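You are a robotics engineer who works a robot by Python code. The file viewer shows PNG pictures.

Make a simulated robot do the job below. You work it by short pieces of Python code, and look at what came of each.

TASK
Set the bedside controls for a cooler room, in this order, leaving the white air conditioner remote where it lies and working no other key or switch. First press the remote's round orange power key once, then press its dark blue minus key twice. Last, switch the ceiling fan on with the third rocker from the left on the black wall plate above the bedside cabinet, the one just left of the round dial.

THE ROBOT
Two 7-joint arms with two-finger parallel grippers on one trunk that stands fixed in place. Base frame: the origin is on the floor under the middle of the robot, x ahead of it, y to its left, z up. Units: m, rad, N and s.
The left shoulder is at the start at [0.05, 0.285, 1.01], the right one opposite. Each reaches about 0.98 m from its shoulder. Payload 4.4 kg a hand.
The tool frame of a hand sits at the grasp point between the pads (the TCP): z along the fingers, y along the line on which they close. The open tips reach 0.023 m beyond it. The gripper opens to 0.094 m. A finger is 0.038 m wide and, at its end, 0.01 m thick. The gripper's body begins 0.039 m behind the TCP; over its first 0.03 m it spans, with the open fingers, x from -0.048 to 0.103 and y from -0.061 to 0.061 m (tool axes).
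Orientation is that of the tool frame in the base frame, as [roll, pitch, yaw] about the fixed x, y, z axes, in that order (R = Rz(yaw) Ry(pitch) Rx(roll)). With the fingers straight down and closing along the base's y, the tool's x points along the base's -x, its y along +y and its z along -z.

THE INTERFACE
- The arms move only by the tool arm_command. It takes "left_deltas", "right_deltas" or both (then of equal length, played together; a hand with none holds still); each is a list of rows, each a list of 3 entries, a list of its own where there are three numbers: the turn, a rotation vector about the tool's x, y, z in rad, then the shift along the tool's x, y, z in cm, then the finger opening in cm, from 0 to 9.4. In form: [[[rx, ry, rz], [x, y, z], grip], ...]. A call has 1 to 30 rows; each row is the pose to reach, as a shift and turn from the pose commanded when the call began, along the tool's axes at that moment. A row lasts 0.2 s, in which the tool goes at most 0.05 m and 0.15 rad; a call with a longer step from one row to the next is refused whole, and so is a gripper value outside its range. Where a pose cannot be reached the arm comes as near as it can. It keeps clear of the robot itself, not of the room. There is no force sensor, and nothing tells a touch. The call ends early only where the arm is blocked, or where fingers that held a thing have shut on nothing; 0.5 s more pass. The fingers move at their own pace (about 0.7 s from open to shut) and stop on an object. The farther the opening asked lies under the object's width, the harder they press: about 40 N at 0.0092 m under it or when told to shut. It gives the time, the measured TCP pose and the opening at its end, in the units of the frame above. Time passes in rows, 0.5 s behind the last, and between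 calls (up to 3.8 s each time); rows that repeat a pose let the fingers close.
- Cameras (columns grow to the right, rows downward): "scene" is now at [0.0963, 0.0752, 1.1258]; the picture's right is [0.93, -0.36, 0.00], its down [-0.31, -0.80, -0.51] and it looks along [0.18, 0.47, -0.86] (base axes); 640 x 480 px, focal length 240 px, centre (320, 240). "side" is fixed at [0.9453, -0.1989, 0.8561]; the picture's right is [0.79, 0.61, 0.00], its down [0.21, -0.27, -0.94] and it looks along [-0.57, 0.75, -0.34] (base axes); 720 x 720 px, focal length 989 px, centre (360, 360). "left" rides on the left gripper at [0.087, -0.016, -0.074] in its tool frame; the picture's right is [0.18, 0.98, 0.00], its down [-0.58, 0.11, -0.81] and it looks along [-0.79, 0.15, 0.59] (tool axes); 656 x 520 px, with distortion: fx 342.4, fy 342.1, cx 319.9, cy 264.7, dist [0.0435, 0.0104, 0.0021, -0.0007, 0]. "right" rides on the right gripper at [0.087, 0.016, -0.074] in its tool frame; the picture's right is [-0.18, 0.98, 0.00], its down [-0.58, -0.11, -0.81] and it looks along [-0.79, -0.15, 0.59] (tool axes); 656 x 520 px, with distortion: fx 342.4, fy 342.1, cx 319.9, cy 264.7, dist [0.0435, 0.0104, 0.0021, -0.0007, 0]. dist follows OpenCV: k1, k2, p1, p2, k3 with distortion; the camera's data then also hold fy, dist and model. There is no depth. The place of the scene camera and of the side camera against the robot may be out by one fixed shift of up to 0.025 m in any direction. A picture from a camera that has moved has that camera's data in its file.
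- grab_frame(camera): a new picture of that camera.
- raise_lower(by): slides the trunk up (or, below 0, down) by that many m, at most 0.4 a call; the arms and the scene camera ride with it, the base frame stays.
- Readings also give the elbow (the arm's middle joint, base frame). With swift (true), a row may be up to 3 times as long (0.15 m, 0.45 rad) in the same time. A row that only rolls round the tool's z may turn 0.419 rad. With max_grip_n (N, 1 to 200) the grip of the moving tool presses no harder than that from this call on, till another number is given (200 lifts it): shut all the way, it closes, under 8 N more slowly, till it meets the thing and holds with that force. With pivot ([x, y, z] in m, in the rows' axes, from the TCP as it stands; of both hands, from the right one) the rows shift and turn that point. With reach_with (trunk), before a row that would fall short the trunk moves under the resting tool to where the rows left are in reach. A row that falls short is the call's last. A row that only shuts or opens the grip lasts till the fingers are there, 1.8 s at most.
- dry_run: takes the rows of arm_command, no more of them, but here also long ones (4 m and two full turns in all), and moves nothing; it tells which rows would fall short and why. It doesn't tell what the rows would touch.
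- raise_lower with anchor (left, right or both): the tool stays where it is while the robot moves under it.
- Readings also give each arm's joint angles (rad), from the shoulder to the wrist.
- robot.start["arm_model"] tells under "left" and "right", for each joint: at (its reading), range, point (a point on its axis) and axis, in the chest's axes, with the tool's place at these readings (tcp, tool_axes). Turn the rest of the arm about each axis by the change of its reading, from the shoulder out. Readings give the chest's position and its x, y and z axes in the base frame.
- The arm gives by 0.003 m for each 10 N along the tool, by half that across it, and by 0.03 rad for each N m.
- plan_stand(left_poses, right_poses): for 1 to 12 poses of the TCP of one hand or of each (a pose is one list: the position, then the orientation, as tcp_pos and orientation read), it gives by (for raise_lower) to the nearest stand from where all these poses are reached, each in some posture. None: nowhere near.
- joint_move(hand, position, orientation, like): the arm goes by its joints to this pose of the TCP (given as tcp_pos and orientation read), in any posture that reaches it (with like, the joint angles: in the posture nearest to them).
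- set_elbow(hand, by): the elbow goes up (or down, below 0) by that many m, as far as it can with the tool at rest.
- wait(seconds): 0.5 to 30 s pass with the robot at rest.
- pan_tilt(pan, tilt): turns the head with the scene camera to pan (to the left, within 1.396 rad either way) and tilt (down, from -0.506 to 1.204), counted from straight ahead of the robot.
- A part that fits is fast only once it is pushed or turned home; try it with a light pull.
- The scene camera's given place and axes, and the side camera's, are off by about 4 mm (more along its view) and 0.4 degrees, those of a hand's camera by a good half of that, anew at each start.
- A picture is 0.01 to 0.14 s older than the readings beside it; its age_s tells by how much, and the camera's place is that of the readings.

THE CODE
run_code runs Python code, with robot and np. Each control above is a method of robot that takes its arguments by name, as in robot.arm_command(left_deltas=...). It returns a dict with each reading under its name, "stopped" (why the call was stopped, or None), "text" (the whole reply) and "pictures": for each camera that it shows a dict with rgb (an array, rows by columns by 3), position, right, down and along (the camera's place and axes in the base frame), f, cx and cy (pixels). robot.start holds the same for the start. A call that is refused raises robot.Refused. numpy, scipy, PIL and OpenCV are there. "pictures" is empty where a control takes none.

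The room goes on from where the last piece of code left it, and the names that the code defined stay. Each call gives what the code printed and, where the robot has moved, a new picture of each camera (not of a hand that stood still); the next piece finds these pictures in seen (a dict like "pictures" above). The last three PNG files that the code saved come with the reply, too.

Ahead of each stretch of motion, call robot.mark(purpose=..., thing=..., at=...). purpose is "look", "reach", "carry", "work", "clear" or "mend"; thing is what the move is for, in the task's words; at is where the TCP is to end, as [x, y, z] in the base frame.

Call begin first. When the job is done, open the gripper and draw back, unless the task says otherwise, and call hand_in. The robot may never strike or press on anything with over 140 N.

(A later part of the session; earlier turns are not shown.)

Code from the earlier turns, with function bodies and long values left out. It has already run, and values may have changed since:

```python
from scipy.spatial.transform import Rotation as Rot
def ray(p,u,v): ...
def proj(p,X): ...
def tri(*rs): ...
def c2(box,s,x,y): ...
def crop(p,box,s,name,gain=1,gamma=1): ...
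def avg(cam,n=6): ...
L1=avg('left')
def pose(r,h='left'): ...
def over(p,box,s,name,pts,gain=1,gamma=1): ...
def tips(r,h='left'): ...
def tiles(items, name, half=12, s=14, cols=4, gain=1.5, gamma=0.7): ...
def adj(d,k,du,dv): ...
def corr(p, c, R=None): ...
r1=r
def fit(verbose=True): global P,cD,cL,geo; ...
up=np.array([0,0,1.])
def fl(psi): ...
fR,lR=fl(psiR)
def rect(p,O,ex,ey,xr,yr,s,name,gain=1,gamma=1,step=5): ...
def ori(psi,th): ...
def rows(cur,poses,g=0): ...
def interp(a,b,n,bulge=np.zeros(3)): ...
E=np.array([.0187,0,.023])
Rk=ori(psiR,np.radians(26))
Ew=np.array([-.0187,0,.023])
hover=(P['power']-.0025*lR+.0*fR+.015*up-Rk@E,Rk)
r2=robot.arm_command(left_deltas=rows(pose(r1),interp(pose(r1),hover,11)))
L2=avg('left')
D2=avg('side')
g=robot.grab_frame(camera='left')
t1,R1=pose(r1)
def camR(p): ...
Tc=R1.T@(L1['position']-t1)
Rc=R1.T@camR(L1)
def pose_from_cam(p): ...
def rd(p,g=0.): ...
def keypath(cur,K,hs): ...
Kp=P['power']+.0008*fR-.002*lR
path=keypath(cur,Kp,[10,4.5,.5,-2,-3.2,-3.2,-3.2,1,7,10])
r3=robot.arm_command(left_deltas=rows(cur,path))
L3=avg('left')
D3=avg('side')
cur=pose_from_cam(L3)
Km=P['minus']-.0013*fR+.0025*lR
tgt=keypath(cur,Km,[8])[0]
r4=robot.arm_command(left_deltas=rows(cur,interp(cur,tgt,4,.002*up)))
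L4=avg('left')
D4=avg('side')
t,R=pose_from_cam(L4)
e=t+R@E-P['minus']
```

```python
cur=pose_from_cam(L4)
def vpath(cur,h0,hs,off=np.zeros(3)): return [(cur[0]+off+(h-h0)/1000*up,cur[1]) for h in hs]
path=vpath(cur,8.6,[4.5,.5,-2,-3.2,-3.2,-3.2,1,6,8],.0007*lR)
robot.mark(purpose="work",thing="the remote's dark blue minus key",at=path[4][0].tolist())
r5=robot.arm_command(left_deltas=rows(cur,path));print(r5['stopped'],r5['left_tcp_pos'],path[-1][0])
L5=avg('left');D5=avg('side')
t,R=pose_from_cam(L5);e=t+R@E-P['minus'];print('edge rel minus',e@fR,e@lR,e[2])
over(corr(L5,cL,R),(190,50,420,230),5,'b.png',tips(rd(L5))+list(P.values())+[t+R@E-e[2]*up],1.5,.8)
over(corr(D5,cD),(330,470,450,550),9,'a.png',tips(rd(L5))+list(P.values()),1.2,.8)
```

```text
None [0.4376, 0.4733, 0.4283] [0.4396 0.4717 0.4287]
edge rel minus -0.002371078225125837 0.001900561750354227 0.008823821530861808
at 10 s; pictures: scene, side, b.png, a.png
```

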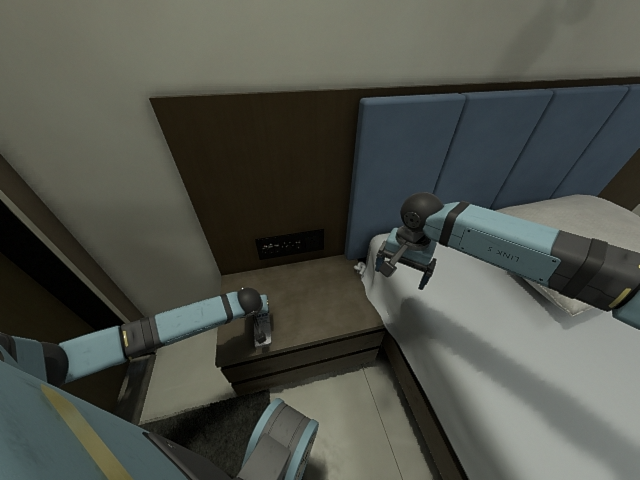

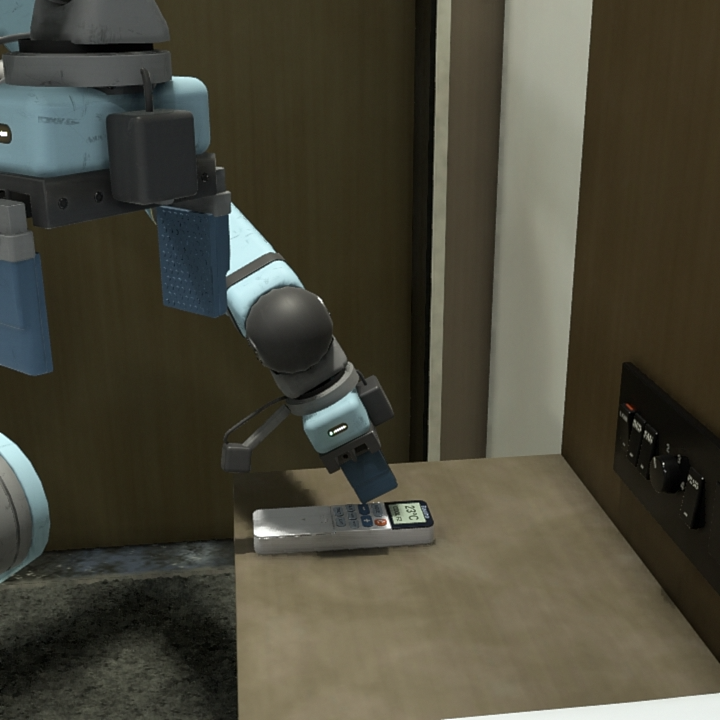

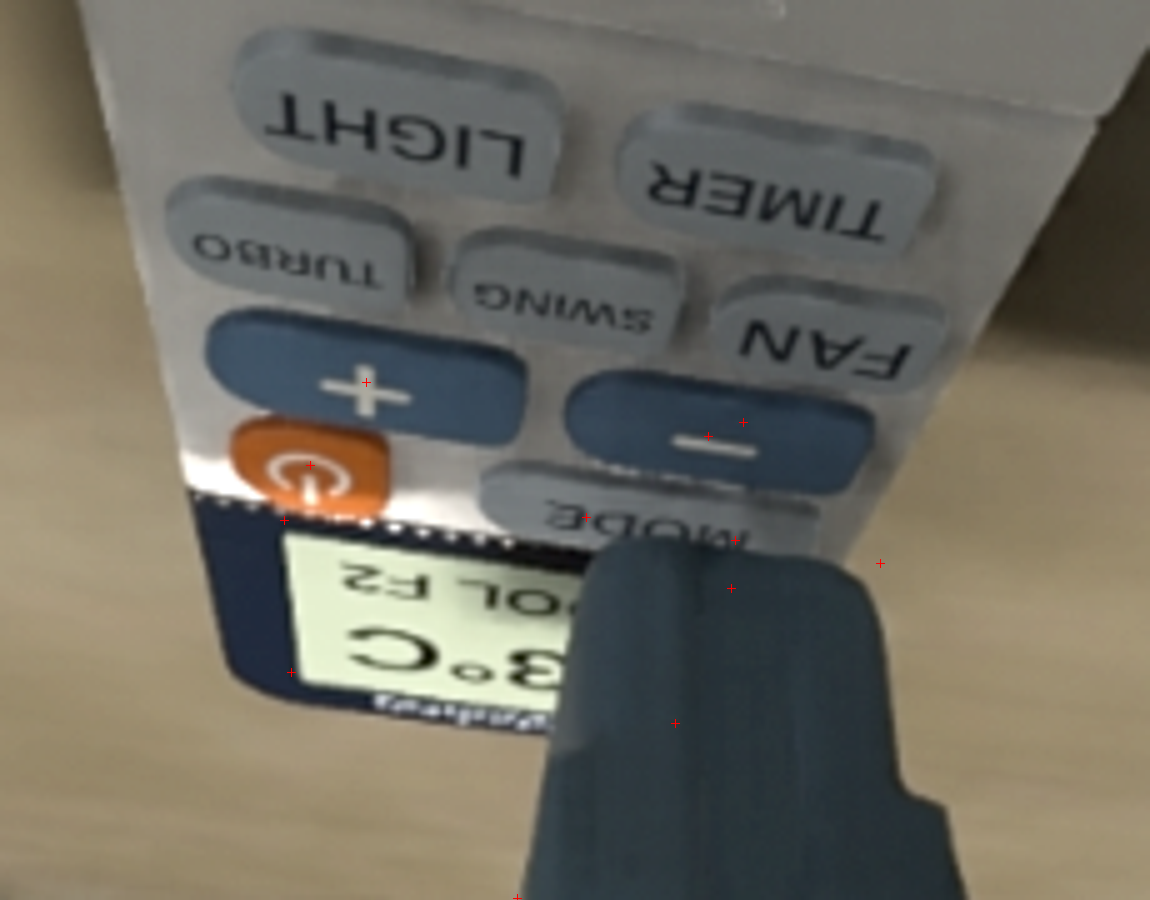

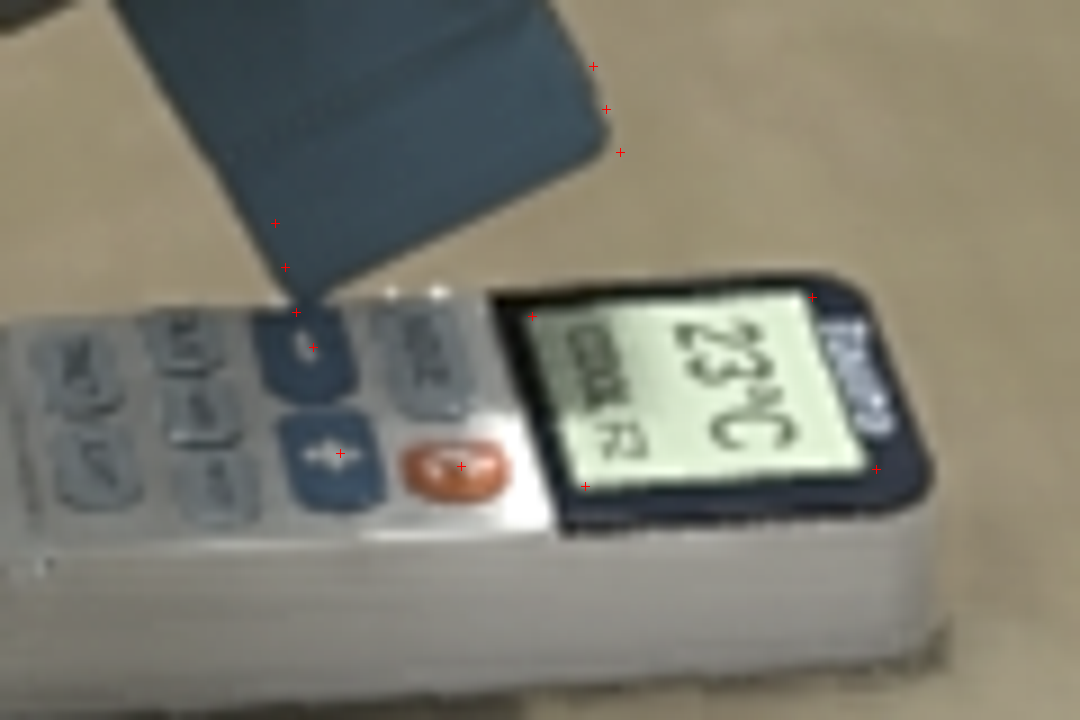

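```python
cur=pose_from_cam(L5)
path=vpath(cur,8,[4.5,.5,-2,-3.2,-3.2,-3.2,1,8,16],-.0004*fR)
robot.mark(purpose="work",thing="the remote's dark blue minus key",at=path[4][0].tolist())
r6=robot.arm_command(left_deltas=rows(cur,path));print(r6['stopped'],r6['left_tcp_pos'],path[-1][0])
L6=avg('left');D6=avg('side')
t,R=pose_from_cam(L6)
over(corr(L6,cL,R),(0,0,656,520),2,'b.png',list(P.values()),1.8,.7)
over(corr(D6,cD),(330,470,450,550),9,'a.png',[],1.2,.8)
```

```text
None [0.4368, 0.4737, 0.436] [0.4382 0.4703 0.4367]
at 12 s; pictures: scene, left, side, b.png, a.png
```

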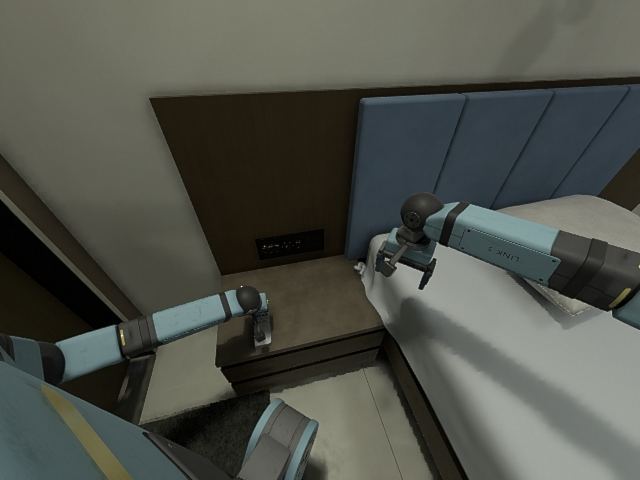

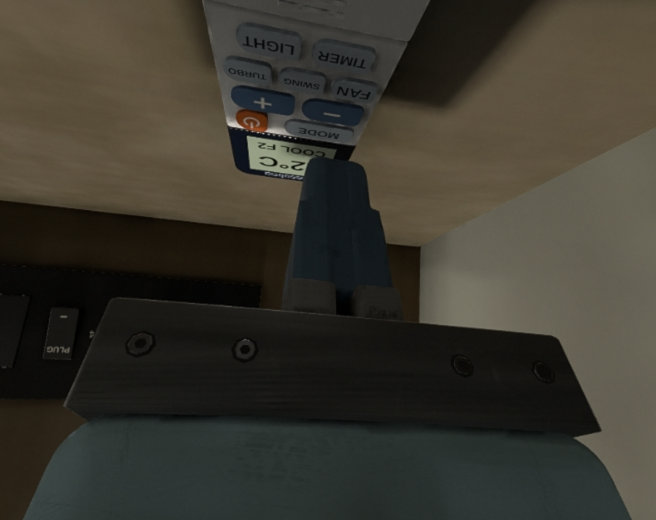

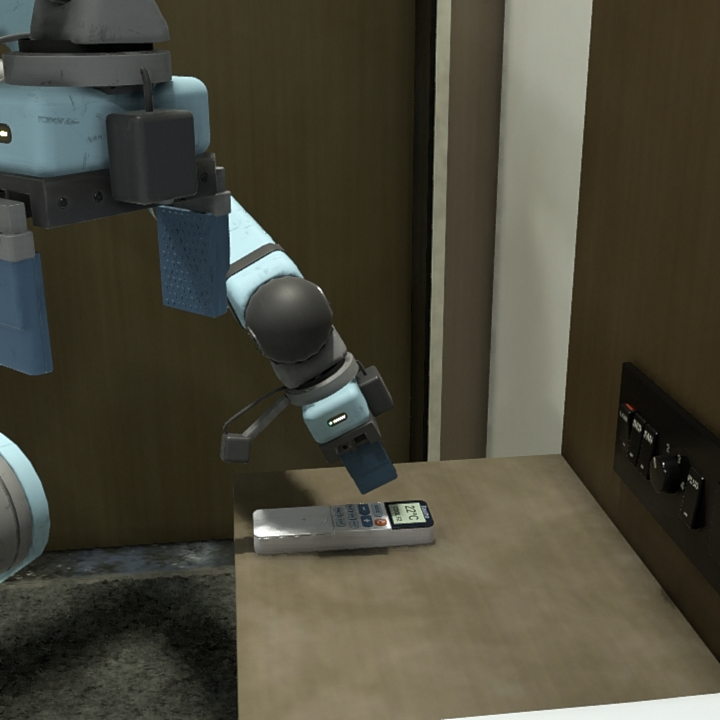

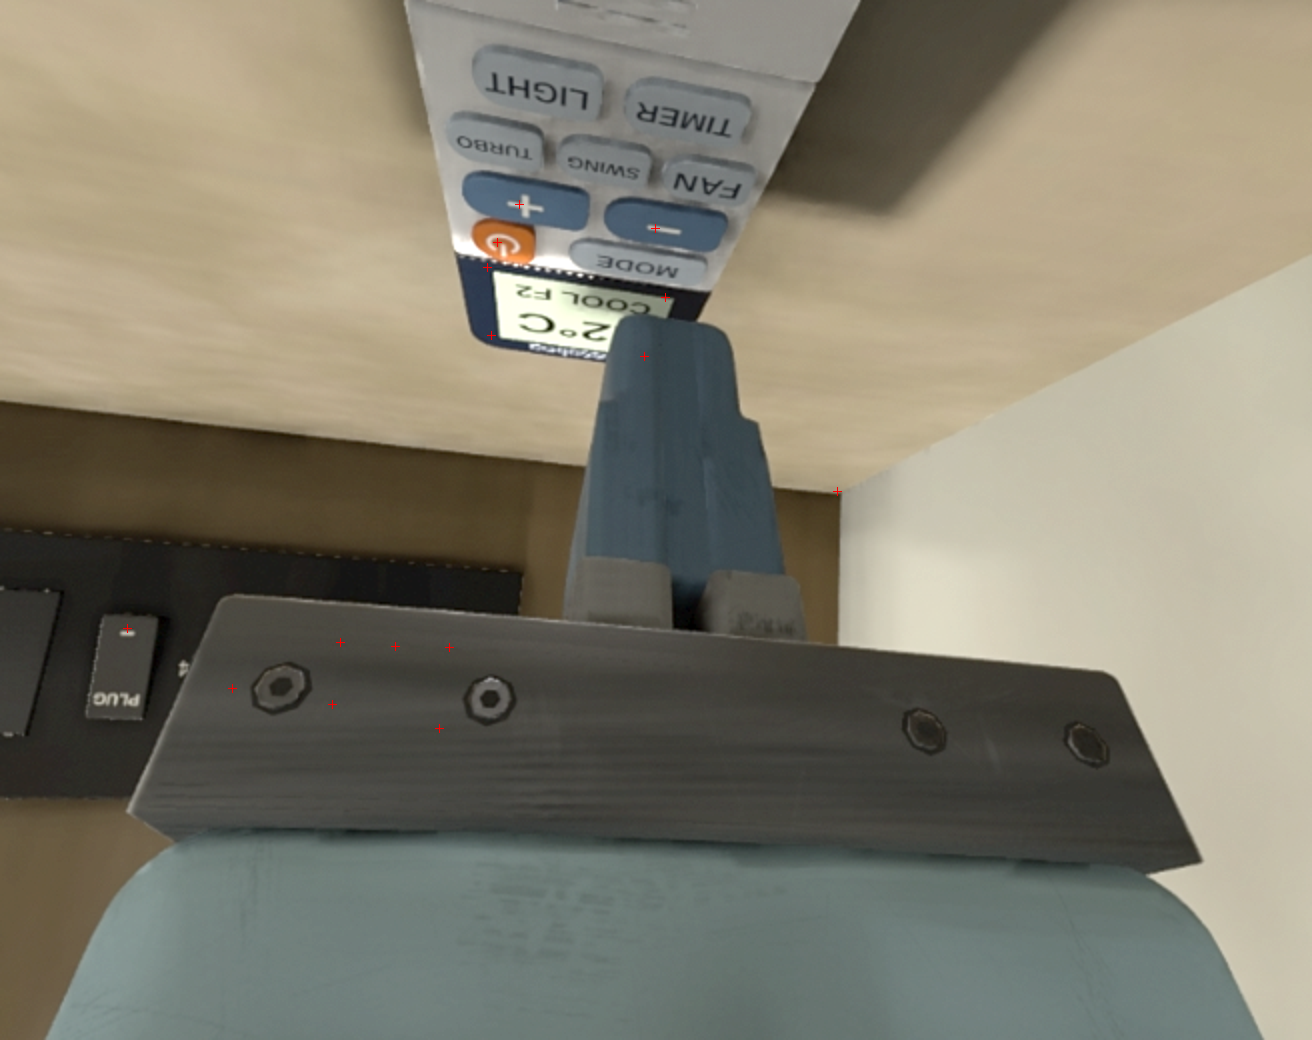

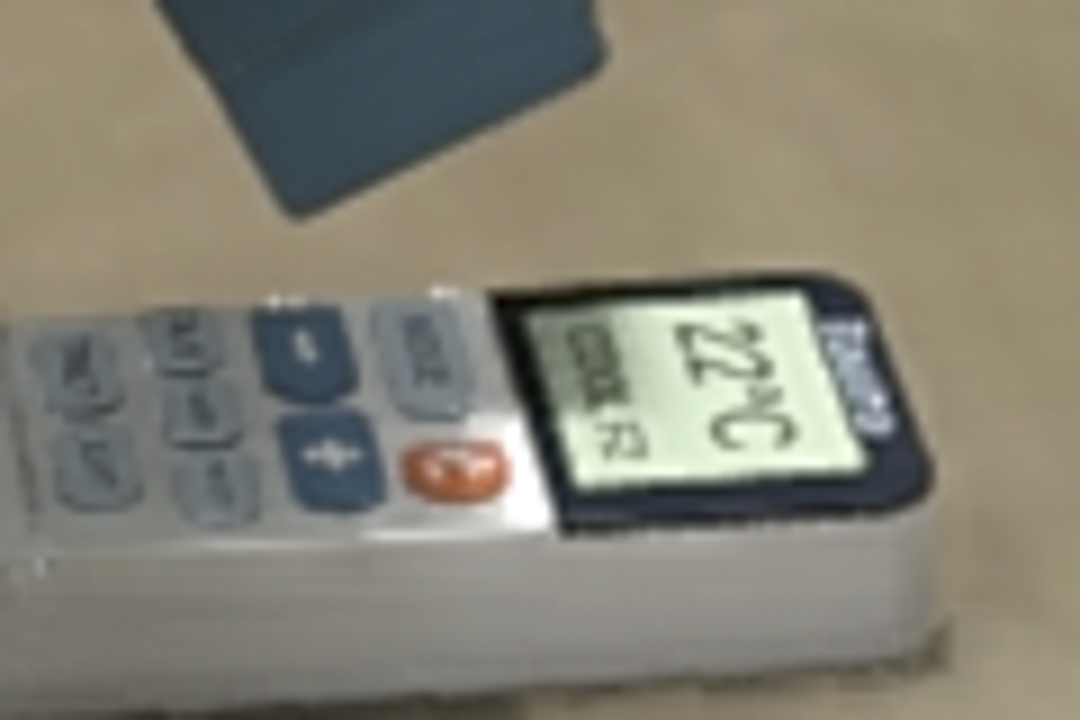

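```python
t,R=pose_from_cam(L6);cur=((t+pose(r6)[0])/2,R)
d=P['bed_d']-P['plug_d'];psiW=np.arctan2(d[1],d[0])-np.pi/2;fW,lW=fl(psiW)
Rw=ori(psiW,np.radians(52))
Kf=P['fan_d']-.003*lW+.001*up
tgt=(Kf-.016*fW-Rw@Ew,Rw)
path=interp(cur,tgt,9,.015*up)
print('camera low',min((p+Q@np.array([.118,-.016,-.068]))[2] for p,Q in path))
print(robot.dry_run(left_deltas=rows(cur,path))['text'])
robot.mark(purpose="reach",thing="the third rocker from the left (ceiling fan) on the black wall plate",at=tgt[0].tolist())
r7=robot.arm_command(left_deltas=rows(cur,path));print(r7['stopped'],r7['left_tcp_pos'],tgt[0])
L7=avg('left');D7=avg('side')
t,R=pose_from_cam(L7);e=t+R@Ew-P['fan_d'];print('edge rel fan',e@fW,e@lW,e[2])
over(corr(L7,cL,R),(170,120,480,330),4,'b.png',tips(rd(L7))+list(P.values()),2,.7)
over(corr(D7,cD),(560,370,720,540),6,'a.png',tips(rd(L7))+list(P.values()),1.8,.7)
```

```text
camera low 0.41849233606853087
every row is in reach
None [0.6393, 0.5204, 0.4706] [0.6389 0.5206 0.4696]
edge rel fan -0.014558528319178022 -0.004132032148121381 0.0023021112244228092
at 14 s; pictures: scene, left, side, b.png, a.png
```

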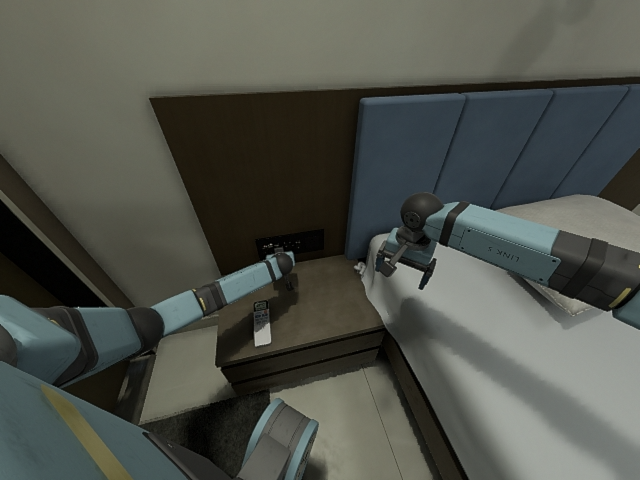

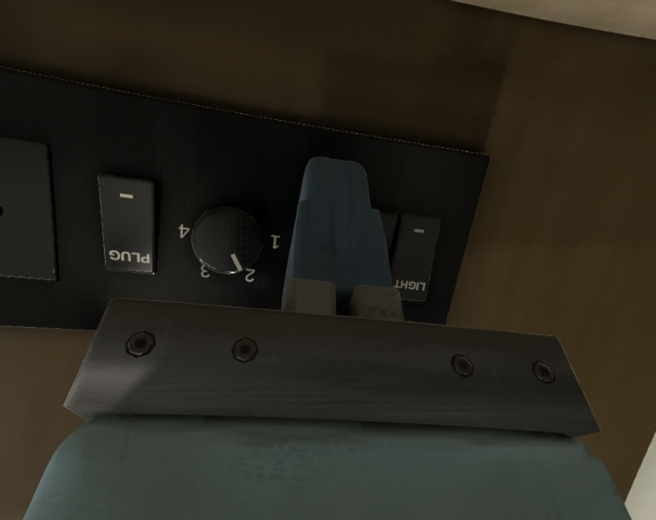

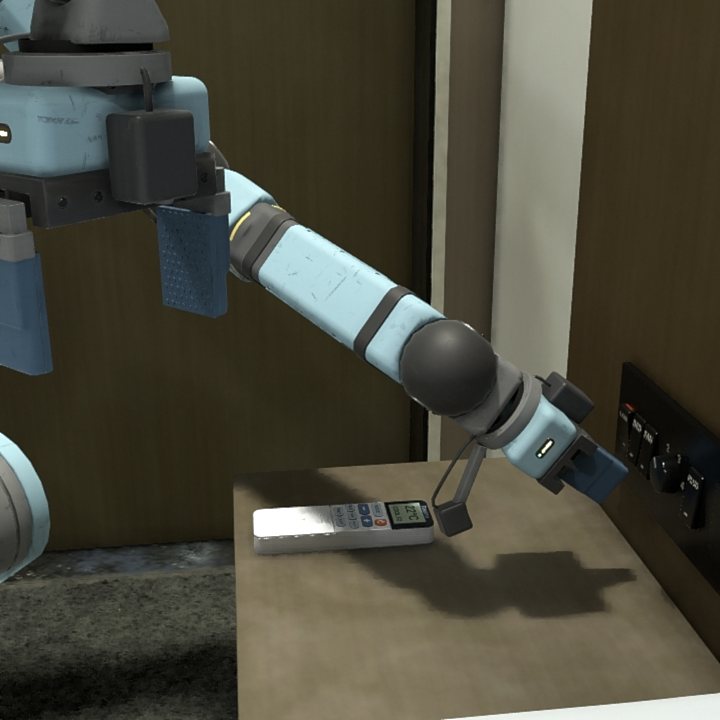

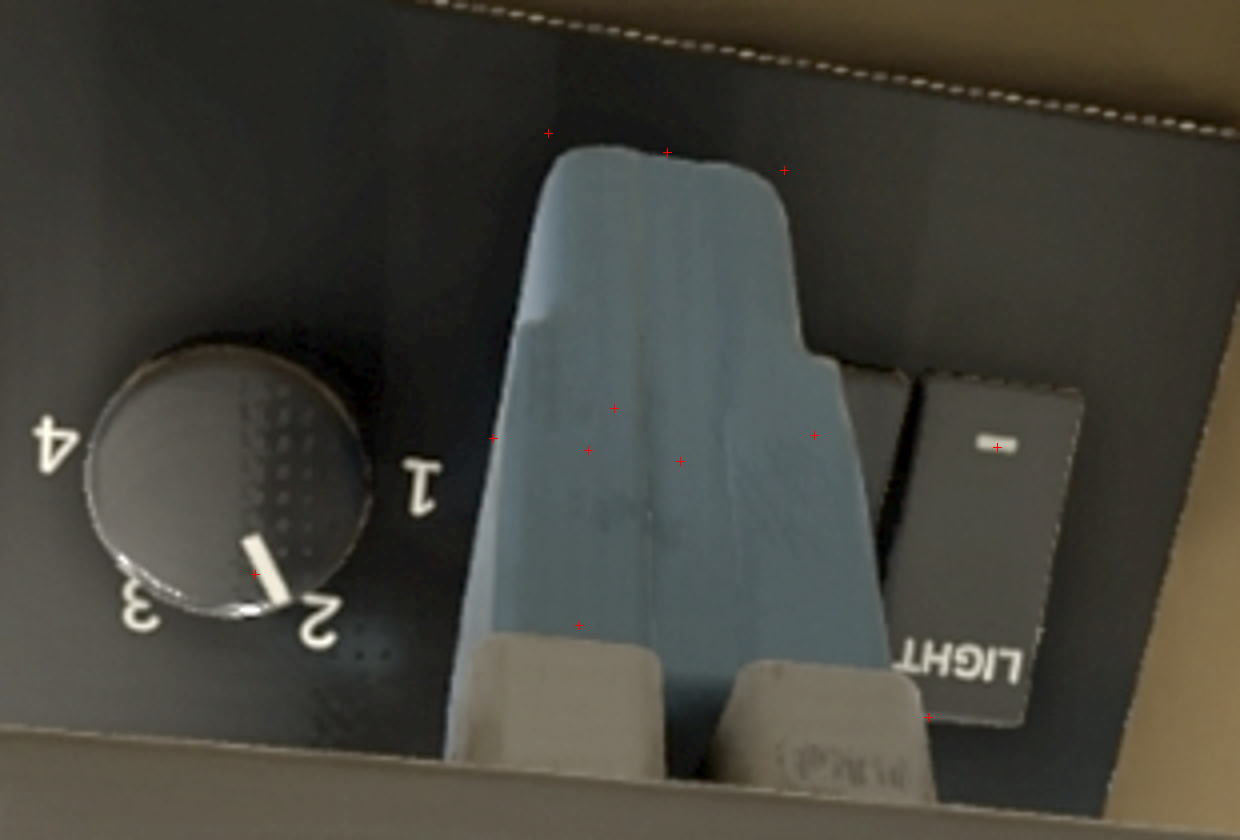

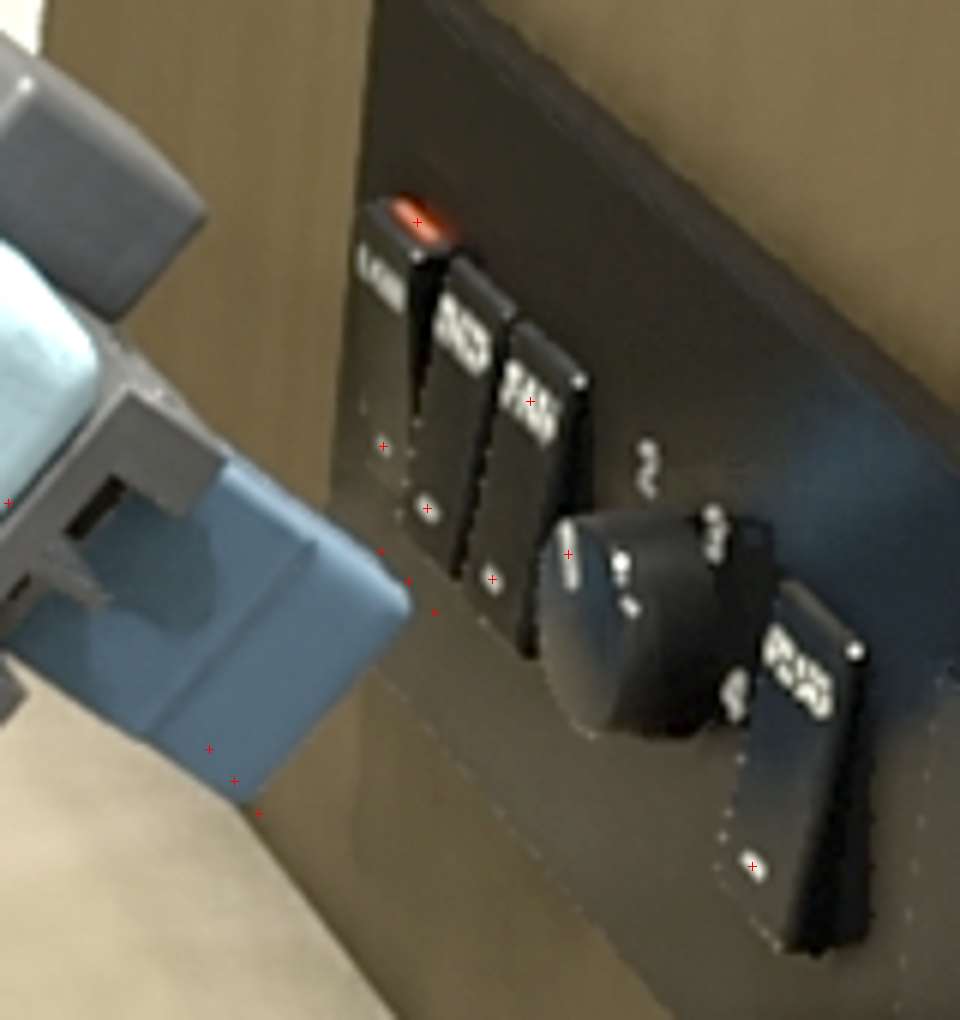

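```python
cur=pose_from_cam(L7)
print('travel',(P['lamp_d']-P['fan_d'])@fW)
off=-.001*up+.001*lW
path=[(cur[0]+off+(15.5+h)/1000*fW,cur[1]) for h in [-10,-4,0,3,5,5,5,0,-9,-18]]
robot.mark(purpose="work",thing="the third rocker from the left (ceiling fan) on the black wall plate",at=path[5][0].tolist())
r8=robot.arm_command(left_deltas=rows(cur,path));print(r8['stopped'],r8['left_tcp_pos'],path[-1][0])
L8=avg('left');D8=avg('side')
over(corr(D8,cD),(560,370,720,540),6,'a.png',[],1.8,.7)
```

```text
travel 0.0026384186082151363
None [0.6357, 0.52, 0.469] [0.6383 0.5197 0.4699]
at 18 s; pictures: scene, side, a.png
```

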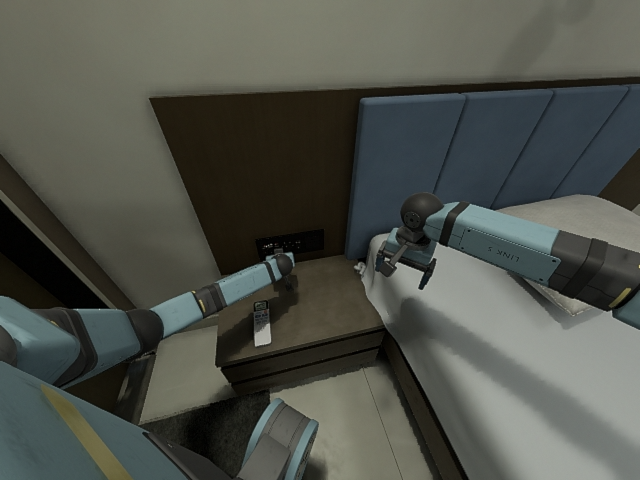

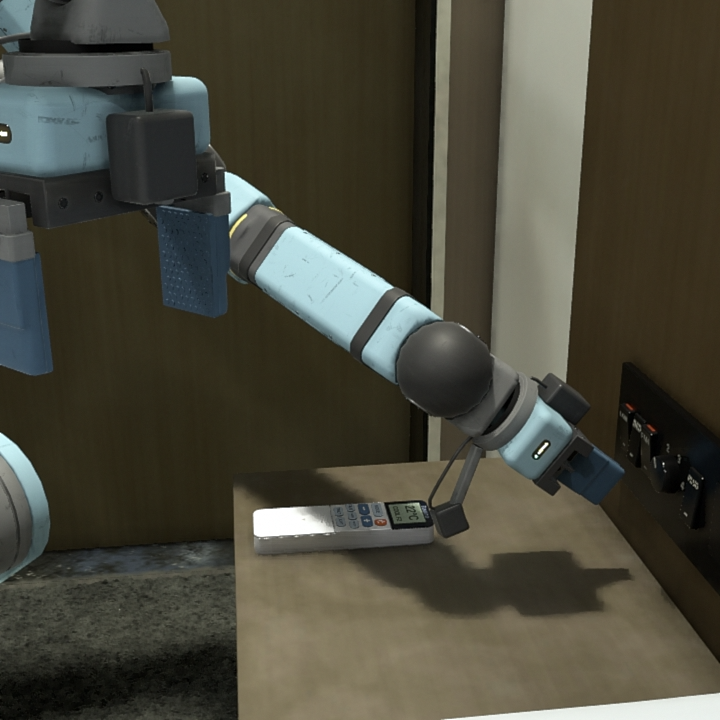

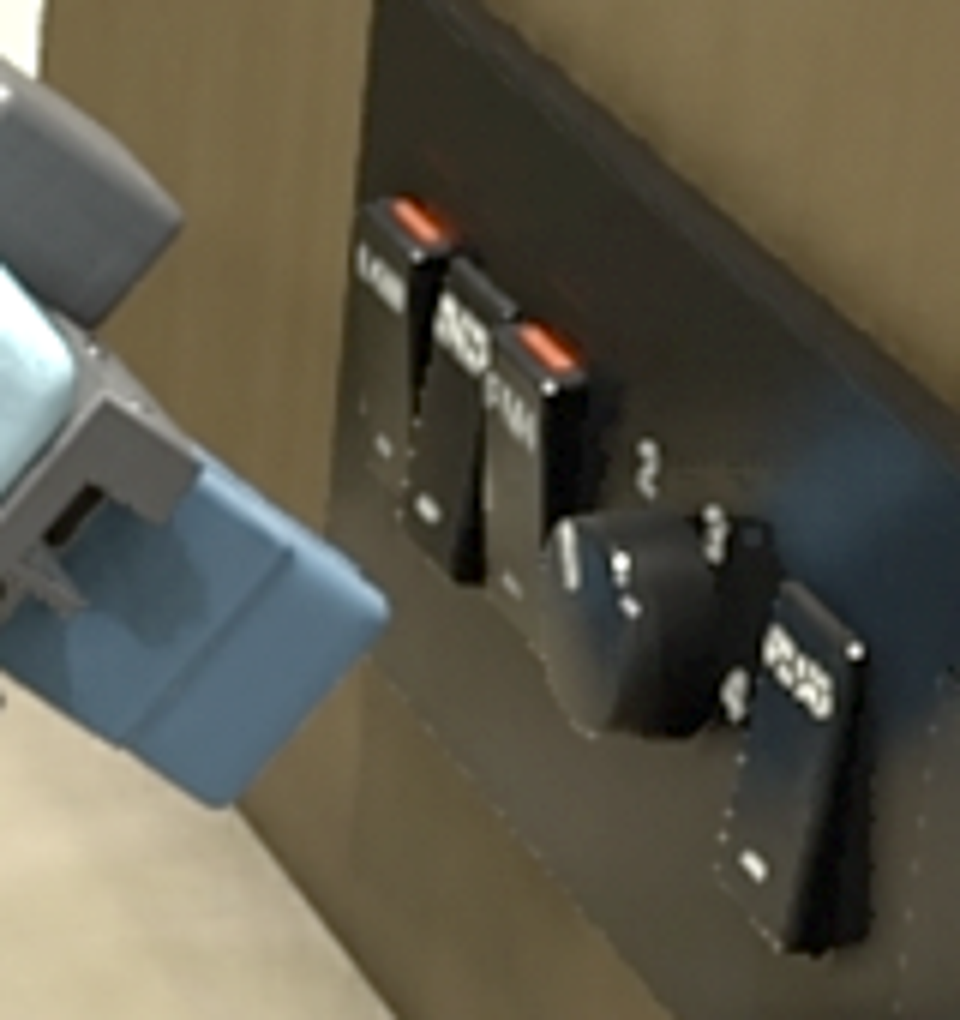

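```python
cur=pose_from_cam(L8)
tgt=(cur[0]-.13*fW+.14*up,cur[1])
rw=rows(cur,interp(cur,tgt,8))
for x in rw[2:]: x[2]=9.4
print(robot.dry_run(left_deltas=rw)['text'])
robot.mark(purpose="clear",thing="the black wall plate",at=tgt[0].tolist())
r9=robot.arm_command(left_deltas=rw);print(r9['stopped'],r9['left_tcp_pos'],r9['left_finger_gap'])
D9=avg('side')
over(D9,(560,370,720,540),5,'a.png',[],1.8,.7)
over(corr(D9,cD),(240,480,450,570),5,'b.png',[P[k] for k in('power','minus','tri','lcd_tr')])
```

```text
every row is in reach
None [0.5456, 0.4281, 0.6093] 0.0935
at 23 s; pictures: scene, left, side, a.png, b.png
```

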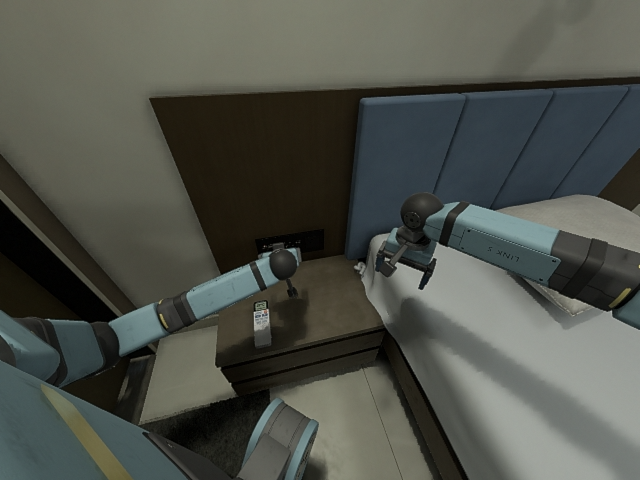

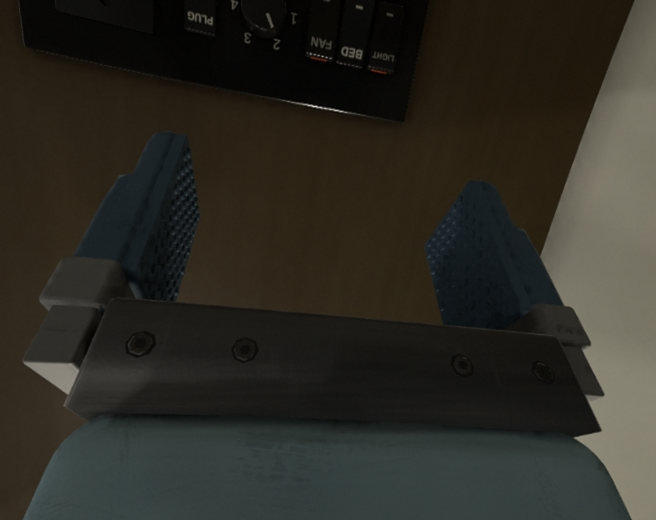

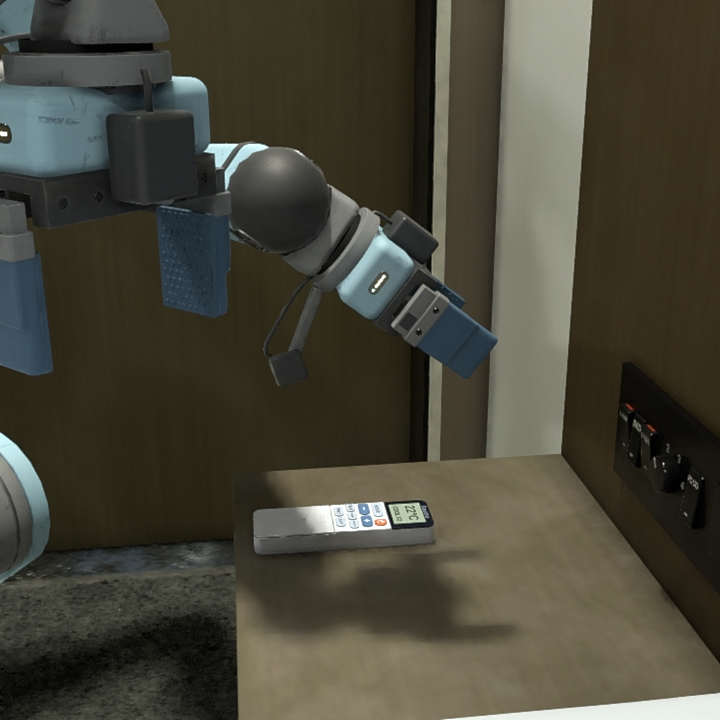

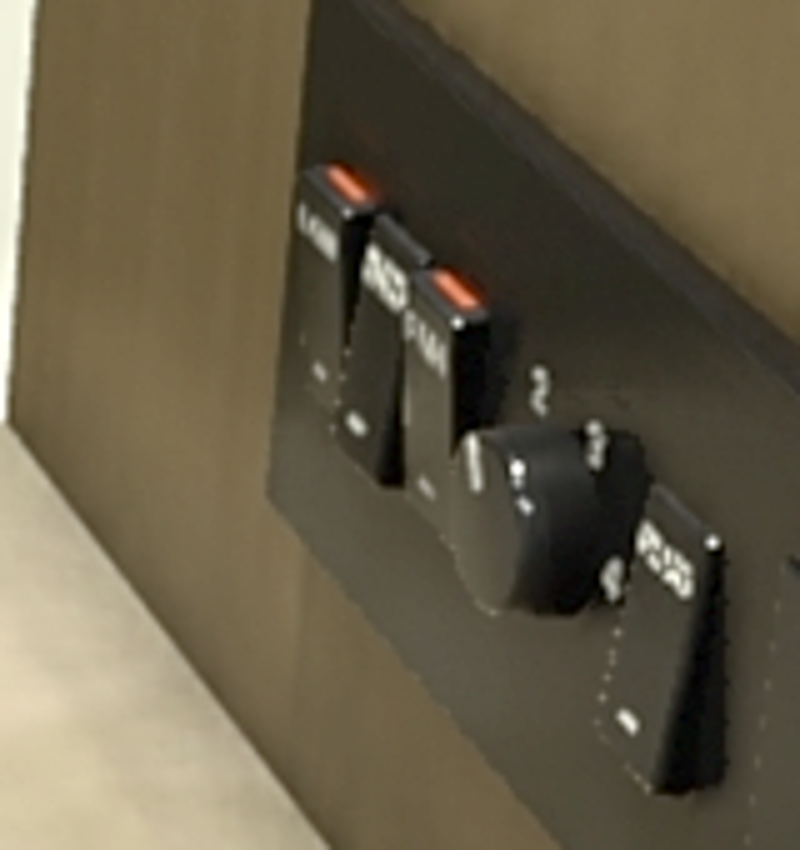

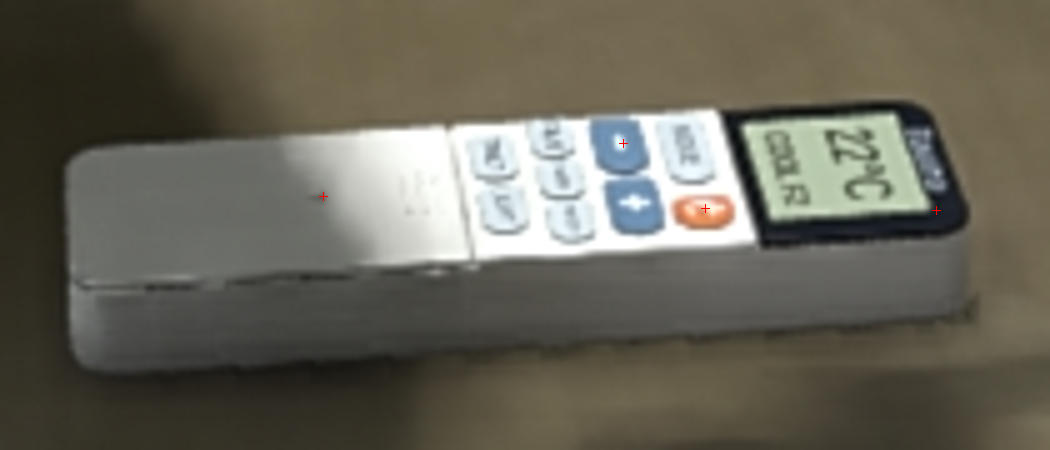

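Request:
hand_in()

```text
Handed in.
```

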